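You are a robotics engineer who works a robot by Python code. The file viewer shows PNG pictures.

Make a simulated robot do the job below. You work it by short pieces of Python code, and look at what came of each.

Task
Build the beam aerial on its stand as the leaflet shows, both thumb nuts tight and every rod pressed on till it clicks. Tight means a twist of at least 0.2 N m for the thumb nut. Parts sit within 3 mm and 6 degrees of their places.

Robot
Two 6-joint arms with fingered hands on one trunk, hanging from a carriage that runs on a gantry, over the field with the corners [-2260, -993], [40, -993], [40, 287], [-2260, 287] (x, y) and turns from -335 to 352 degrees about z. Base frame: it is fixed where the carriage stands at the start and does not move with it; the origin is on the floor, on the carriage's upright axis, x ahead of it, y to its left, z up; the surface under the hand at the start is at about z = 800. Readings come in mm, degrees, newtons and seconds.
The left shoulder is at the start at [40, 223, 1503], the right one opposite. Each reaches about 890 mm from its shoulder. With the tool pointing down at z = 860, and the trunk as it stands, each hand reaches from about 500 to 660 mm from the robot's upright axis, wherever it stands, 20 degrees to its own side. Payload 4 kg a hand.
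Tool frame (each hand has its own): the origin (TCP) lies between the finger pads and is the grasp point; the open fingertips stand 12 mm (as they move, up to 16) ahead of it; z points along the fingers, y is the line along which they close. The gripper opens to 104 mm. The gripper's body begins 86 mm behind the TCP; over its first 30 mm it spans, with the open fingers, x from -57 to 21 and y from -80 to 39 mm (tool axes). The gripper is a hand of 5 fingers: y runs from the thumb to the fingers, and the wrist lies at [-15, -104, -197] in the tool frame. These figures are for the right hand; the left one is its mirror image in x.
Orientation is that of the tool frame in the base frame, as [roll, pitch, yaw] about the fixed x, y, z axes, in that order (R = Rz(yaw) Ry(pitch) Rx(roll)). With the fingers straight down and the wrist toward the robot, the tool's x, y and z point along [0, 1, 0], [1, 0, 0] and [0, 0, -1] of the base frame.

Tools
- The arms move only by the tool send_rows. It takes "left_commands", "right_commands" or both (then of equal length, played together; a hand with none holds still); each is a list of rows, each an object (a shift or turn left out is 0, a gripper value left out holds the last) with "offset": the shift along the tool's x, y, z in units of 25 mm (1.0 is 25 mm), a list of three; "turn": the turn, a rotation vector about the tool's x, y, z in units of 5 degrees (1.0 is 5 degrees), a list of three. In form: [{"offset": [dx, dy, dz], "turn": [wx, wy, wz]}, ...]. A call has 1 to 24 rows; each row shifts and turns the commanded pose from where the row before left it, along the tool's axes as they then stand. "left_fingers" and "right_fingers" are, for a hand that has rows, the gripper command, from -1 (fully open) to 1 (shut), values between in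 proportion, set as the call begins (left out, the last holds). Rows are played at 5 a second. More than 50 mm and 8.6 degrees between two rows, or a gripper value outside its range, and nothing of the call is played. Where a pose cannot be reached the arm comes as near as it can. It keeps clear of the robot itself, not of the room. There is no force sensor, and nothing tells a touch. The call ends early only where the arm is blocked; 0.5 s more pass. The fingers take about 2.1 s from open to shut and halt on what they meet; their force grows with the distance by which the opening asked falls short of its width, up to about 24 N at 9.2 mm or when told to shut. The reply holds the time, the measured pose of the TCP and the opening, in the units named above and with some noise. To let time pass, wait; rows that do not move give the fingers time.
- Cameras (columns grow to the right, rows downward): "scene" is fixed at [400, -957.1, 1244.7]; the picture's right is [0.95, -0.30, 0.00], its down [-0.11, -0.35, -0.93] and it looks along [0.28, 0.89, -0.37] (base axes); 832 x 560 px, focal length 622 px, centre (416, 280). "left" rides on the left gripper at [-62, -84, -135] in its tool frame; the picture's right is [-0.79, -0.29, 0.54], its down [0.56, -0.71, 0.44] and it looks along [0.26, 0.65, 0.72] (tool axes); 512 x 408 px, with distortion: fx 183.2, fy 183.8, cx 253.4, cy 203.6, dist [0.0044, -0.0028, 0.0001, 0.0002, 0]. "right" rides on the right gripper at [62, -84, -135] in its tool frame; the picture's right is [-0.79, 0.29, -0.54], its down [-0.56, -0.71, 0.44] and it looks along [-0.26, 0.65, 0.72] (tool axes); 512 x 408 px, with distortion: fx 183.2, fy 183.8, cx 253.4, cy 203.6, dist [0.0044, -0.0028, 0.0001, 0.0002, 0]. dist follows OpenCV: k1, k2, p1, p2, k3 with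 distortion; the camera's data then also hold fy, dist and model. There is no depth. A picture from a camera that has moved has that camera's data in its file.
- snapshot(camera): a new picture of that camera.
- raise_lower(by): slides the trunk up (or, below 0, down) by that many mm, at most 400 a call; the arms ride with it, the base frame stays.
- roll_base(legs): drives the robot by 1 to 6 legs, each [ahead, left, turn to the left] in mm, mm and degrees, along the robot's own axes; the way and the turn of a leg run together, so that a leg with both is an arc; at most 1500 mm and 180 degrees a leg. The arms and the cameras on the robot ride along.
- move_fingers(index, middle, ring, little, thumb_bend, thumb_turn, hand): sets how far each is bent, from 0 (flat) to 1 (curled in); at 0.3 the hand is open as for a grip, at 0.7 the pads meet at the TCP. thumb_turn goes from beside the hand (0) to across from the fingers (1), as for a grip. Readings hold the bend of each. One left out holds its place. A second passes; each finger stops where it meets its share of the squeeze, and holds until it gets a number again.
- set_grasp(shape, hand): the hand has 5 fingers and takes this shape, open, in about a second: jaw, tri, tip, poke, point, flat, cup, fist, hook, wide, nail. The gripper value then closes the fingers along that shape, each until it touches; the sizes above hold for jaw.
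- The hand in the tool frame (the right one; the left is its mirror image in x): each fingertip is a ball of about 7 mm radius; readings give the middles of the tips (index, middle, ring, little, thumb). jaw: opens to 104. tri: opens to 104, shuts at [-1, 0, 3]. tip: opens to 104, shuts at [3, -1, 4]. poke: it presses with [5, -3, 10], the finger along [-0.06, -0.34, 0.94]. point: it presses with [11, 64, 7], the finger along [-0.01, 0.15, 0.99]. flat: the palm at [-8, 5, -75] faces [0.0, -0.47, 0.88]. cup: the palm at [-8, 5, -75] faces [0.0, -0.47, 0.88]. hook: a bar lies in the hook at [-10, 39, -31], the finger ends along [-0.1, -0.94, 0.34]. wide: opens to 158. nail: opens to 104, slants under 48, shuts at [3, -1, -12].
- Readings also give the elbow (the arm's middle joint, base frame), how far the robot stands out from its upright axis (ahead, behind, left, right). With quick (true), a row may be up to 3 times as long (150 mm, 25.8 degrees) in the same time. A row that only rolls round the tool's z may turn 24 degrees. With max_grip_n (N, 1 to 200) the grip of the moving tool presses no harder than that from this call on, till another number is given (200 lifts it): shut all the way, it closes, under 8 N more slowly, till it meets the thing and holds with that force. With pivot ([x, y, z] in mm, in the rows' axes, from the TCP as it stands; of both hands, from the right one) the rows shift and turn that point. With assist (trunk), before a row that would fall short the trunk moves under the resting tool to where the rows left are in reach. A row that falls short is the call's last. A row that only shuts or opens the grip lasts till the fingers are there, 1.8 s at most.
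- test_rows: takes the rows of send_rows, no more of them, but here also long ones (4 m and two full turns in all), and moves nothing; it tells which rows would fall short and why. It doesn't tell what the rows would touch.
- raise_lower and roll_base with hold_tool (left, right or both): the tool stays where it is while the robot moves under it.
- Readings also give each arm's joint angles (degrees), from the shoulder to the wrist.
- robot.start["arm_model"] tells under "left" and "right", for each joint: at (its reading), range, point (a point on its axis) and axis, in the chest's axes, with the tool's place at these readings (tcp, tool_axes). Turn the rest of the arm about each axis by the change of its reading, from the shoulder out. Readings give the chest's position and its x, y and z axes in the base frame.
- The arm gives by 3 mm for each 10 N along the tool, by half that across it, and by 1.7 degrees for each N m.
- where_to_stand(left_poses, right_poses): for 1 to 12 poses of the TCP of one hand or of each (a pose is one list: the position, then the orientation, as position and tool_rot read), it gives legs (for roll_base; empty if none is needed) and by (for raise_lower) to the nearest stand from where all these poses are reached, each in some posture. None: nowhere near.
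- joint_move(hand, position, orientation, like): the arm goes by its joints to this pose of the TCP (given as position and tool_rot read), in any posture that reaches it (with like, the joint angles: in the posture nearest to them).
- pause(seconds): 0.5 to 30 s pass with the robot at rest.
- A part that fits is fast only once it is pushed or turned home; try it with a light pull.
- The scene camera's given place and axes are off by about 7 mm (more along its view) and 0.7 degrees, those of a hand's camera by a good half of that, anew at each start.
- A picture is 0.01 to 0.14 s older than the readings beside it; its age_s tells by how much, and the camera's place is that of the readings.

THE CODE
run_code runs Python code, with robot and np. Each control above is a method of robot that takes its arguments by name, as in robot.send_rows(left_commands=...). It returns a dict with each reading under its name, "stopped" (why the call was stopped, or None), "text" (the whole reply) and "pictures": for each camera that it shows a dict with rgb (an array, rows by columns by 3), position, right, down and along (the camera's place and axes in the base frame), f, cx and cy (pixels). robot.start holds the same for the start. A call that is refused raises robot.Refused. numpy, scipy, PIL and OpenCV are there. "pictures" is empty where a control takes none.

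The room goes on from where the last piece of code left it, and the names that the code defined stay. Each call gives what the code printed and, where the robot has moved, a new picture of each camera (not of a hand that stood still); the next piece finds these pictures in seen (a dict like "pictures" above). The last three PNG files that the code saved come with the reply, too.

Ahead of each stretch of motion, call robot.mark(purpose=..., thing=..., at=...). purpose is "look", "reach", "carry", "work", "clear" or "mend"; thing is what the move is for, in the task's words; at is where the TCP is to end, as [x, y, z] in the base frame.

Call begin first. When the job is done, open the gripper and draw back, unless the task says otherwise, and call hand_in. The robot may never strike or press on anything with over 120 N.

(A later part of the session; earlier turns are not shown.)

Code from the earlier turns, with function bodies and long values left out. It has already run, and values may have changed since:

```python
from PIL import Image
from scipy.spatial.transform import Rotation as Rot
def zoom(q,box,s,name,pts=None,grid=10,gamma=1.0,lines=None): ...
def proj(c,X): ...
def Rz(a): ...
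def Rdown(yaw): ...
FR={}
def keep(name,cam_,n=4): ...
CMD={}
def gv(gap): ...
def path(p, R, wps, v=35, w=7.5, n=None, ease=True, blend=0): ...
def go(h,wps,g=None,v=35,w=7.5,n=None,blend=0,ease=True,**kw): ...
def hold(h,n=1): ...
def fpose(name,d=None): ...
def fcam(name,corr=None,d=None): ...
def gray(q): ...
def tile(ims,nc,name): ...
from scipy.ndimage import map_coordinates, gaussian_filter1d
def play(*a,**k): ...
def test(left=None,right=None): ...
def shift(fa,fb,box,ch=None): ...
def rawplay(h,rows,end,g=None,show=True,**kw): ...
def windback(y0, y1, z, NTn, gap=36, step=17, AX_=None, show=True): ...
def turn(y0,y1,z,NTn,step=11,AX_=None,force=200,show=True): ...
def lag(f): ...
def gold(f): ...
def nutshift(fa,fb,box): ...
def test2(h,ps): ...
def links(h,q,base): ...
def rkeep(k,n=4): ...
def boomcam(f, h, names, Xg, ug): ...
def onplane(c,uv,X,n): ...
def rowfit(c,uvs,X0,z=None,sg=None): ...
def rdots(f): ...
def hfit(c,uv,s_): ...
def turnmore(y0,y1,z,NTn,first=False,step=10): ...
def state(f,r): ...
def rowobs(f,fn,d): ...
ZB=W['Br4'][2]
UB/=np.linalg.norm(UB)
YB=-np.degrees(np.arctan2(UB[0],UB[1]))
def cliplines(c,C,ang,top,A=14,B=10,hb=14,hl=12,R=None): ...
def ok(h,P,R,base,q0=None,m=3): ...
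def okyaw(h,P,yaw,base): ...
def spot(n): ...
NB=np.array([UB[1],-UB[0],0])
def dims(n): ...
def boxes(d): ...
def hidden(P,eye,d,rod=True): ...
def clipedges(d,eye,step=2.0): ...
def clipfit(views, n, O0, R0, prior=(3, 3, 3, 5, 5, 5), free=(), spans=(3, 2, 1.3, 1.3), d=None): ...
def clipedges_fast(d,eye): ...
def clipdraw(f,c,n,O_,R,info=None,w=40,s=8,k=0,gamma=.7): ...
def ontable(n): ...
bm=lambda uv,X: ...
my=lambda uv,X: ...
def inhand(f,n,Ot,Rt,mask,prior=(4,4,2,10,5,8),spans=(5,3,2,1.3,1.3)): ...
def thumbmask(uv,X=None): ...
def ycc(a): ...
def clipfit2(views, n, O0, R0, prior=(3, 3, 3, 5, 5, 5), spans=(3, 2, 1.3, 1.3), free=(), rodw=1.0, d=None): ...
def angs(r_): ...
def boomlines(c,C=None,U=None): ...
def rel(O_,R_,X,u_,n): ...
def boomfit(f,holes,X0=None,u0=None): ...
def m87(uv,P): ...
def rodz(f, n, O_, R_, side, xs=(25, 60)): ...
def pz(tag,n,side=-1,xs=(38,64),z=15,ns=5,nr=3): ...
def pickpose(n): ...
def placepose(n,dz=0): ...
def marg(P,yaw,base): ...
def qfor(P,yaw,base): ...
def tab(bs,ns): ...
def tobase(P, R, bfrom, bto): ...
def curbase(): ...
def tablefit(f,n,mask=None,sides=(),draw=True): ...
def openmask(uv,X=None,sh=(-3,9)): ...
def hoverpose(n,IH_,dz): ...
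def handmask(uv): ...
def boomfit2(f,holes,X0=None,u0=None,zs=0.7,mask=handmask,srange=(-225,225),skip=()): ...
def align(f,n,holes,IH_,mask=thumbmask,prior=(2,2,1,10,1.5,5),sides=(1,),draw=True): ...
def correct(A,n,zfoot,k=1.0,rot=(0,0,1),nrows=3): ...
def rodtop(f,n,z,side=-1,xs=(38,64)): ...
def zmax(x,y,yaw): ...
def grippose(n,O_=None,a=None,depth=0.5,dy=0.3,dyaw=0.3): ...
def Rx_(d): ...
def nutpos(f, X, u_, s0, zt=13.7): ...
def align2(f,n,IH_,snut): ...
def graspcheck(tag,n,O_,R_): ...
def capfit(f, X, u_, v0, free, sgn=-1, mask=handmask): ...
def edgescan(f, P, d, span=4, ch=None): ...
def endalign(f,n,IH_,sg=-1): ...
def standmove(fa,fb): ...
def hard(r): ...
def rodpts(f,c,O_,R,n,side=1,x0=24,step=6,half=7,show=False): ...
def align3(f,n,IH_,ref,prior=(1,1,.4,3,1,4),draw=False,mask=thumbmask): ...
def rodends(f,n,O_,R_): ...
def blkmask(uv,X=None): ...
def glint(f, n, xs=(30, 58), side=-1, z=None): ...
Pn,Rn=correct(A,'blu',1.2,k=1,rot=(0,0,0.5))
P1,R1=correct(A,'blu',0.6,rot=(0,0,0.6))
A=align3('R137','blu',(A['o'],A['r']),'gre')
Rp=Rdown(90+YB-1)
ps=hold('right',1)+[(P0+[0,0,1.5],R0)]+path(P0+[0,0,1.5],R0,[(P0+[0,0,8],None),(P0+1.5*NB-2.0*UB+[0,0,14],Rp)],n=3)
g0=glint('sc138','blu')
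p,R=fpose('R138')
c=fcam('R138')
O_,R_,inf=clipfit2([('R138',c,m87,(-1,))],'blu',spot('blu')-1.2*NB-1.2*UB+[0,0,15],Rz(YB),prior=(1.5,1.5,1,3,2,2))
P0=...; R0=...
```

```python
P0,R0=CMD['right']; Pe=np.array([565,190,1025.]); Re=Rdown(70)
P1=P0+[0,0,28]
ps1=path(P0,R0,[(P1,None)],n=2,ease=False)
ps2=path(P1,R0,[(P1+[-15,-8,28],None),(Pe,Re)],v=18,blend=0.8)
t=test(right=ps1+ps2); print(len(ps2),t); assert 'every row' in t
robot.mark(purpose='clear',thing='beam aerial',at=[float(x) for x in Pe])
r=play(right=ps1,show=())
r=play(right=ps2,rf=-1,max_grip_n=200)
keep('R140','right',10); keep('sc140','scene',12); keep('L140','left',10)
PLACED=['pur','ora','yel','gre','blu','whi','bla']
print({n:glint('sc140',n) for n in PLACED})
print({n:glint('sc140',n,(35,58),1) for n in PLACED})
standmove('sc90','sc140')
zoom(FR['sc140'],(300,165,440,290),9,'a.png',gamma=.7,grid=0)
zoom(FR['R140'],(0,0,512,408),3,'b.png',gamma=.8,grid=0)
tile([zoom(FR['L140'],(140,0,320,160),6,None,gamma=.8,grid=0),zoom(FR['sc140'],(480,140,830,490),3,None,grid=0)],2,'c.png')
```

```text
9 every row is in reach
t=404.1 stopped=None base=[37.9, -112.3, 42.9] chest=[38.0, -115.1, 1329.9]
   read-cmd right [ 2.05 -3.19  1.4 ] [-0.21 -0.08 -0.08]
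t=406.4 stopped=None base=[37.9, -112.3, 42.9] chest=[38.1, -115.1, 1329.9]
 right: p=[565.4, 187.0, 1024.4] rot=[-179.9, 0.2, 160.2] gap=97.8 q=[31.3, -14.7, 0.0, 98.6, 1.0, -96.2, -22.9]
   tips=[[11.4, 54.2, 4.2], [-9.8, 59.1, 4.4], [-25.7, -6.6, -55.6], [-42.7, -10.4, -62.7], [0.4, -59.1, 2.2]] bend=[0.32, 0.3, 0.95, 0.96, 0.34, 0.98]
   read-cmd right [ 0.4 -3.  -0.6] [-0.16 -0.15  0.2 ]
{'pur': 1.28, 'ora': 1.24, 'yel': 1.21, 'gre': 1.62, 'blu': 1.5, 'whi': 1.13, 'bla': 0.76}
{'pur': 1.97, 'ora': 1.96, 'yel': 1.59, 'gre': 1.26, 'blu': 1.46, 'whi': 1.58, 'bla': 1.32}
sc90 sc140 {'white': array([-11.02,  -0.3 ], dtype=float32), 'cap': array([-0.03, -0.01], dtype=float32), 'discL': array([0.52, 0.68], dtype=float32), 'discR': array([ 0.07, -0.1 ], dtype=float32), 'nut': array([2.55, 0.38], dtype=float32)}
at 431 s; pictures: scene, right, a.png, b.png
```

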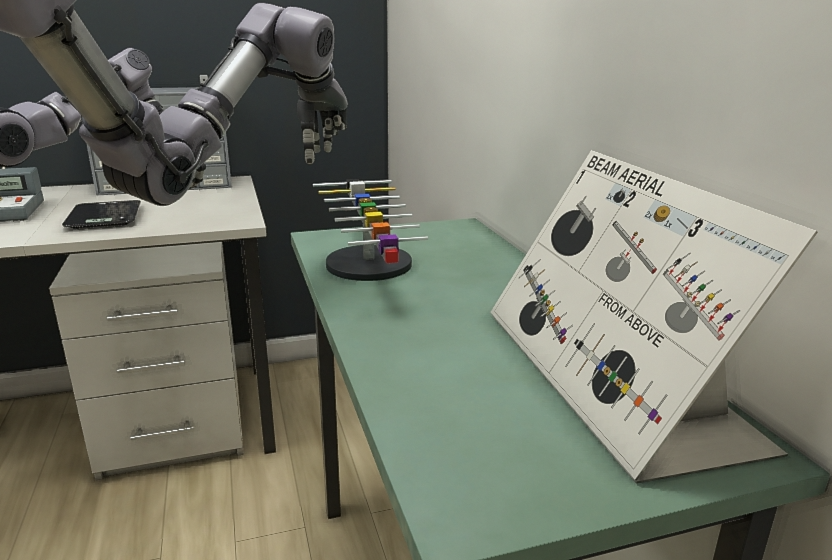

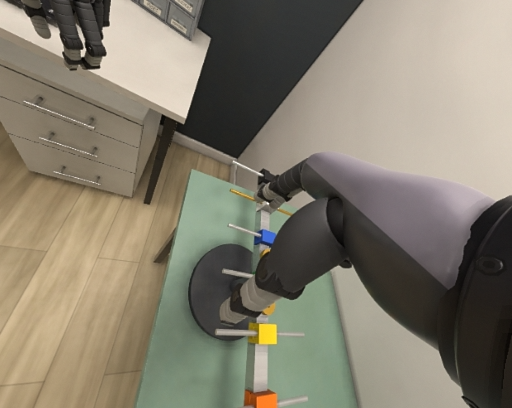

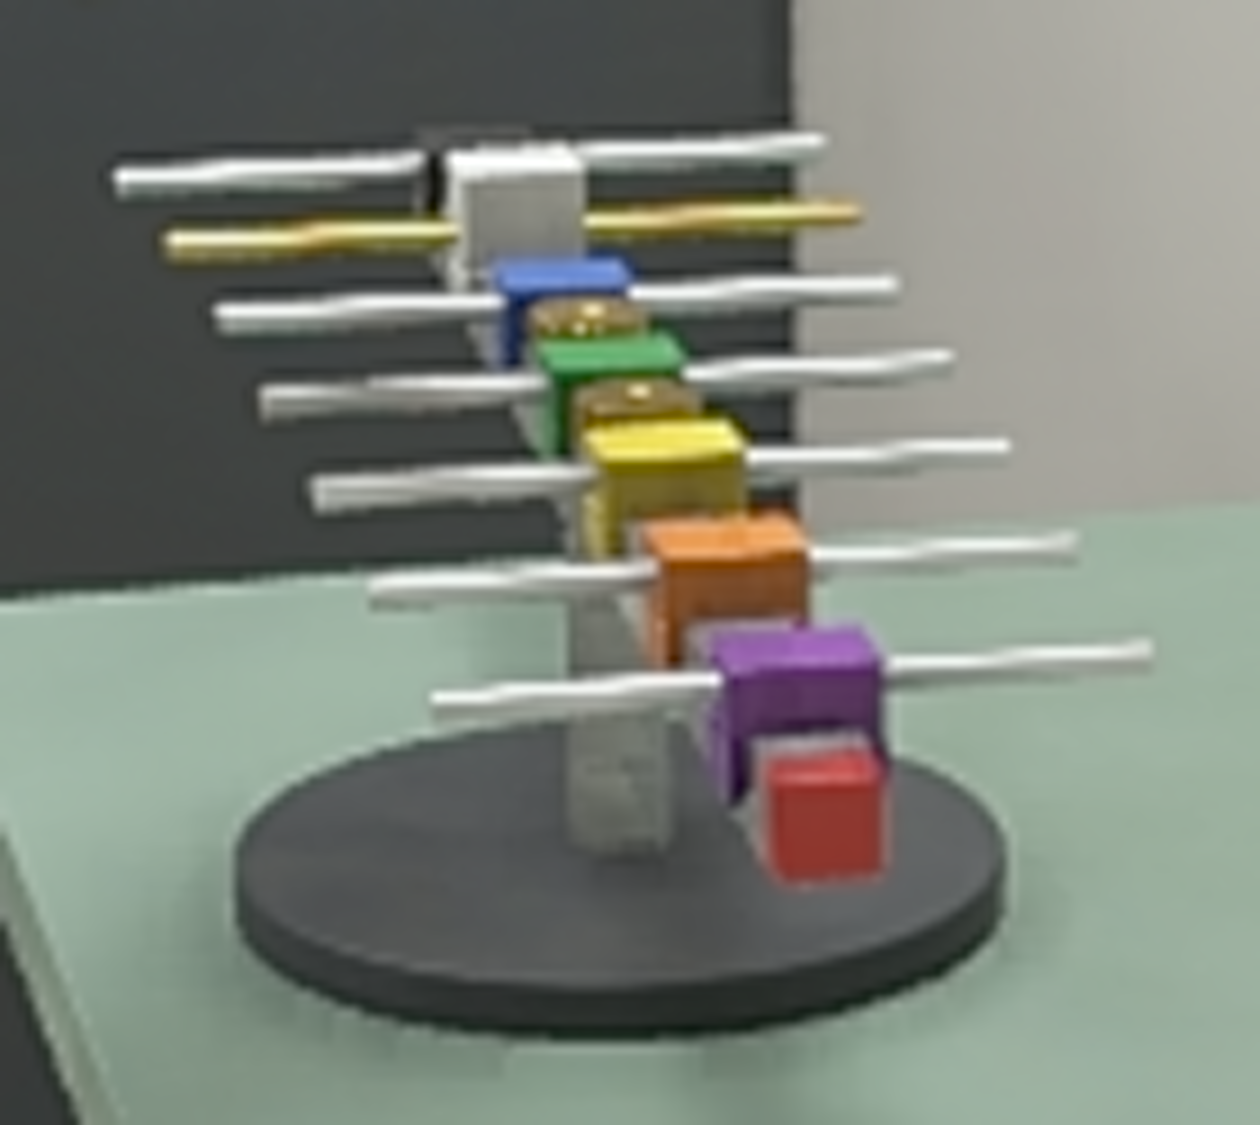

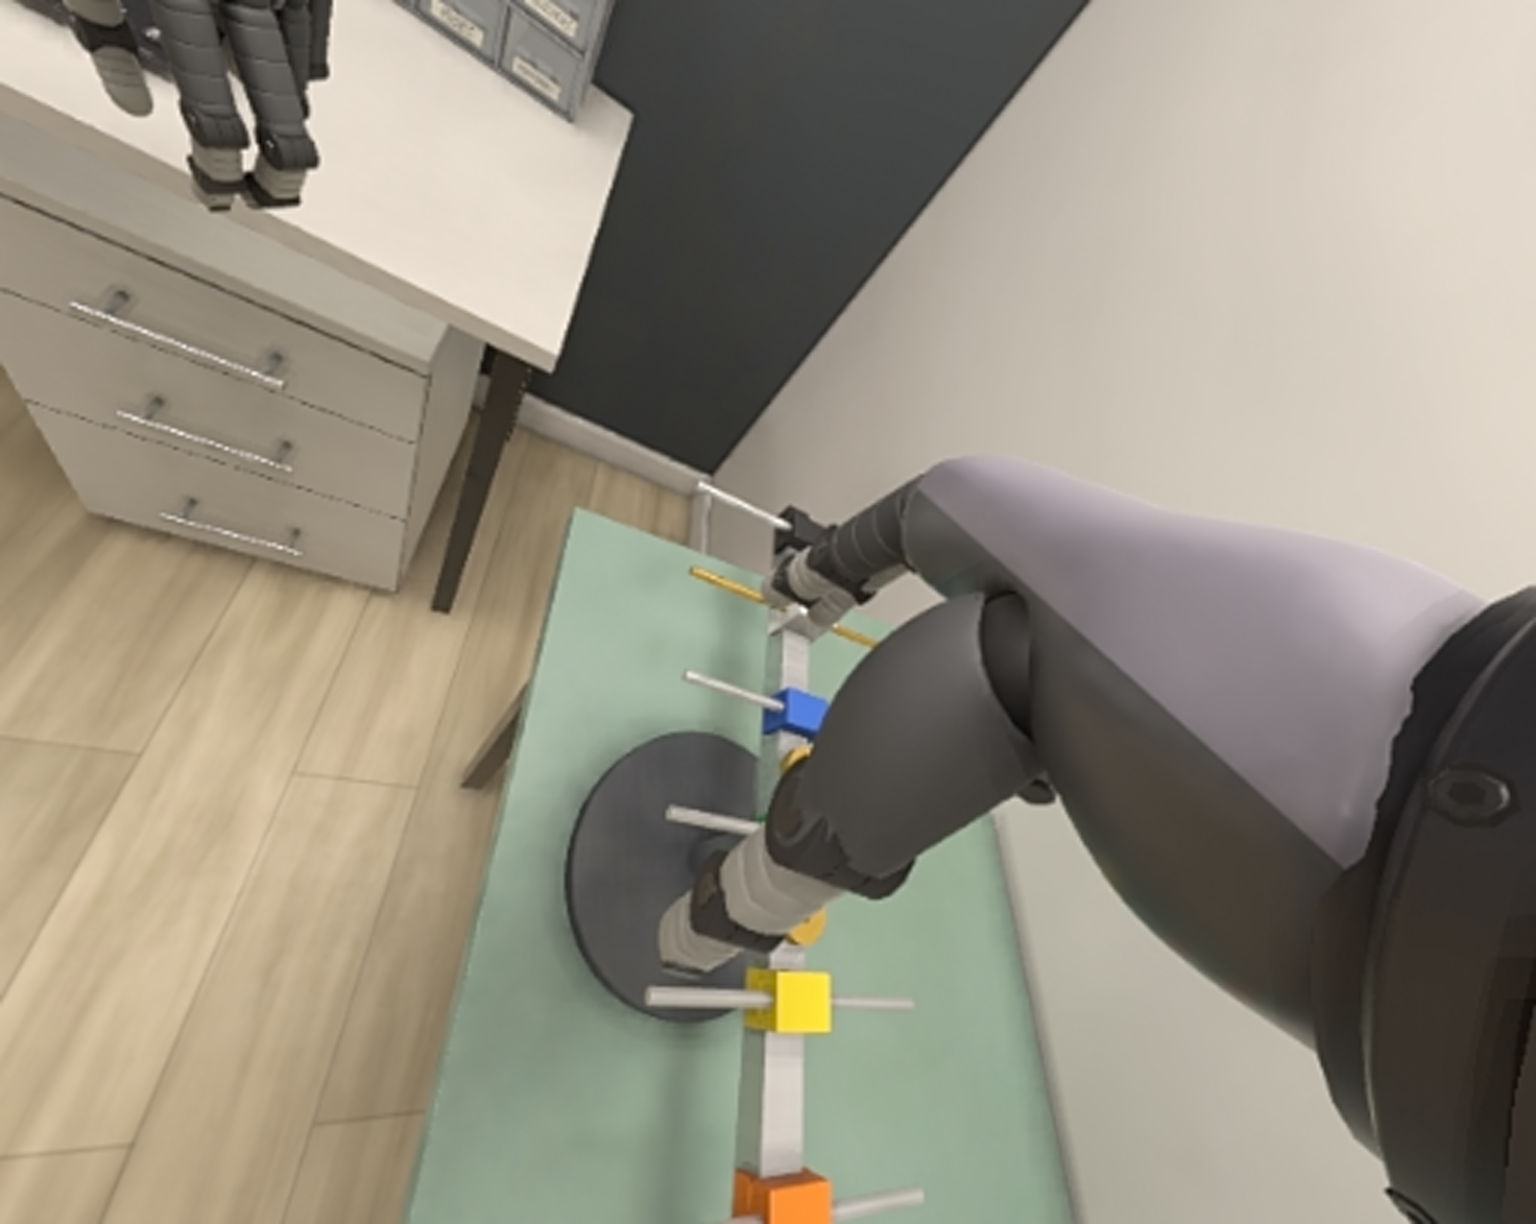

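```python
for f in ('sc138','sc139','sc140'): print(f,'blue',glint(f,'blu'),glint(f,'blu',(35,58),1))
keep('sc141','scene',4)
print({n:round((glint('sc141',n)+glint('sc141',n,(35,58),1))/2,2) for n in PLACED})
print(shift('sc140','sc141',(310,175,432,282)),shift('sc0','sc141',(560,160,760,440)))
cS=fcam('sc141')
for n in PLACED: print(n,rodends('sc141',n,spot(n)+[0,0,dims(n)['hb']],Rz(YB))[1],end='; ')
zoom(FR['sc141'],(500,240,760,450),4,'a.png',grid=0)
zoom(FR['L140'],(140,0,320,160),5,'b.png',gamma=.8,grid=0)
```

```text
sc138 blue 2.29 1.58
sc139 blue 0.88 1.3
sc140 blue 1.5 1.46
{'pur': 1.62, 'ora': 1.6, 'yel': 1.4, 'gre': 1.44, 'blu': 1.48, 'whi': 1.35, 'bla': 1.04}
(array([-0., -0.], dtype=float32), 1.0) (array([-0., -0.], dtype=float32), 0.999)
pur 0.13; ora -0.26; yel -0.36; gre -0.68; blu -0.54; whi -0.49; bla -0.91;
at 435 s; pictures: a.png, b.png
```

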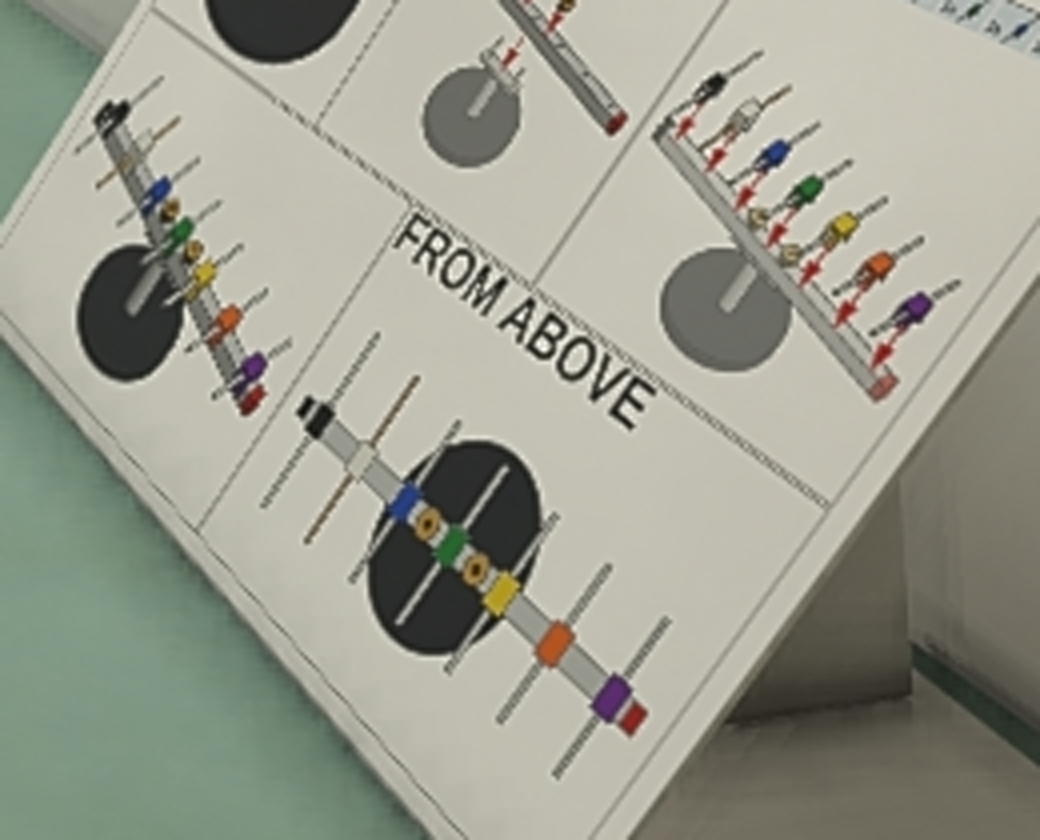

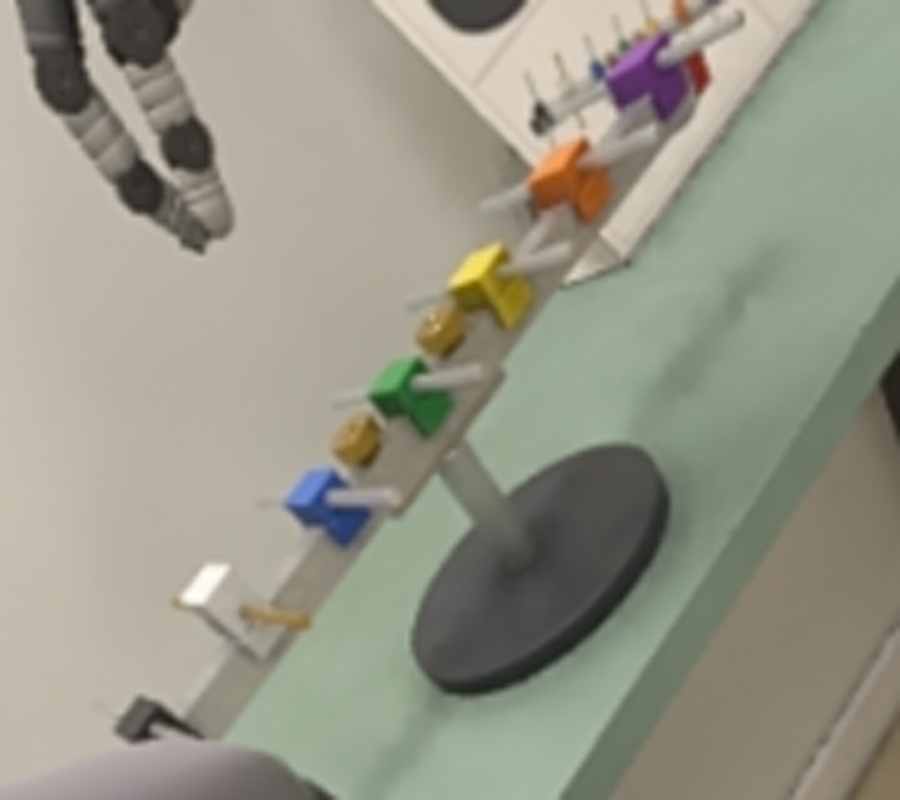

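```python
def silh(f,n,side,xs):
    # mid-height of the rod's two silhouette edges against the dark wall, relative to a seated rod's axis
    c=fcam(f); g=gray(FR[f]); d=dims(n); O_=spot(n)+[0,0,d['hb']-d['rz']]; ts=np.arange(-7,7.01,.1); prof=[]
    for x in np.arange(*xs,.5):
        q=proj(c,O_+NB*side*x+ts[:,None]*np.array([0,0,1.])); prof.append(map_coordinates(g,[q[:,1]-.5,q[:,0]-.5],order=1))
    pr=np.mean(prof,0); bg=np.percentile(pr,15); w=np.clip(pr-bg-12,0,40); return round(float((w*ts).sum()/w.sum()),2)
for n,fs in [('blu',('sc138','sc139','sc140','sc141')),('gre',('sc106','sc107','sc108','sc141')),('yel',('sc87','sc89','sc90','sc141')),('whi',('sc99','sc141')),('bla',('sc123','sc141'))]:
    print(n,[(f,silh(f,n,-1,(34,66)),silh(f,n,1,(20,38)) if n in('blu','whi','bla','gre') else None) for f in fs])
tile([zoom(FR[f],(318,186,404,212),16,None,gamma=.7,grid=5) for f in ('sc138','sc139','sc141')],1,'a.png')
a=robot.snapshot(camera='scene'); b=robot.snapshot(camera='scene')
print([(k,a[k],b[k]) for k in a if k in('clock','right_position','right_finger_gap','right_bend','left_position')])
```

```text
blu [('sc138', 1.5, 0.98), ('sc139', 0.01, -0.6), ('sc140', 0.35, -0.15), ('sc141', 0.35, -0.14)]
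gre [('sc106', 1.34, 1.47), ('sc107', 0.37, -0.14), ('sc108', 0.46, 0.27), ('sc141', 0.21, 0.29)]
yel [('sc87', 1.59, None), ('sc89', -0.02, None), ('sc90', -0.19, None), ('sc141', -0.2, None)]
whi [('sc99', 0.57, 0.39), ('sc141', 0.54, 0.71)]
bla [('sc123', -0.17, -0.43), ('sc141', -0.22, 0.1)]
[]
at 438 s; pictures: a.png
```

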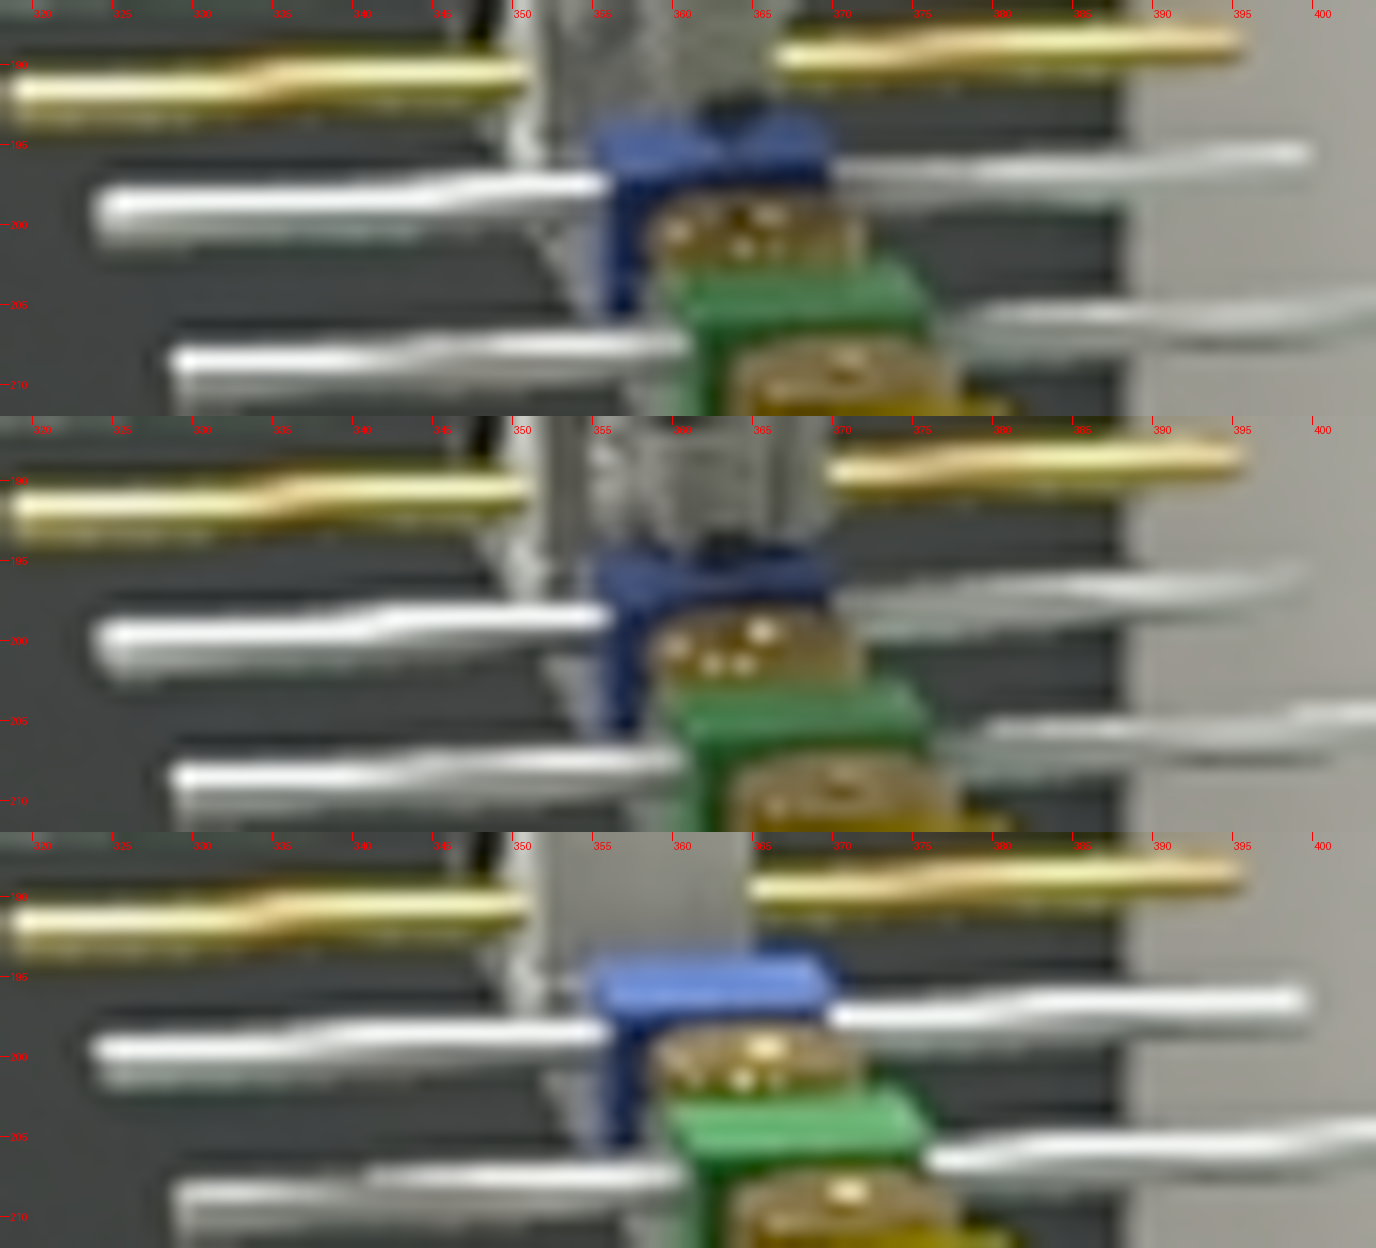

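```python
fr=[robot.snapshot(camera='scene')['pictures']['scene']['rgb'].astype(np.float32) for i in range(4)]
D=np.abs(gaussian_filter1d(gaussian_filter1d(np.mean(fr,0)-FR['sc140']['f32'],1,axis=0),1,axis=1)).max(2)
print(D.max(),np.unravel_index(D.argmax(),D.shape),np.percentile(D,[50,99,99.9]))
Image.fromarray(np.clip(D*25,0,255).astype(np.uint8)).save('a.png')
s=robot.snapshot(camera='right'); print(s['text'][:900])
```

```text
3.9667583 (np.int64(135), np.int64(68)) [0.23 0.54 0.69]
taken
at 443 s; pictures: a.png
```

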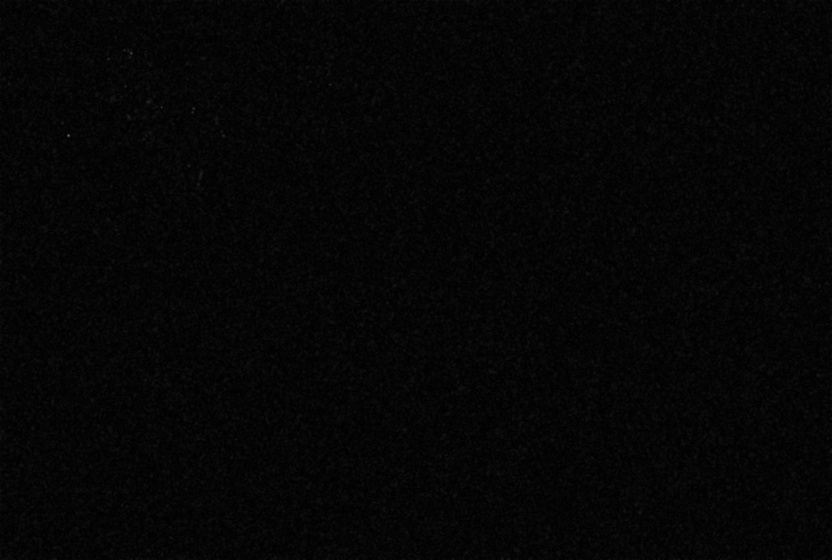

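Request:
hand_in()

```text
Handed in.
```

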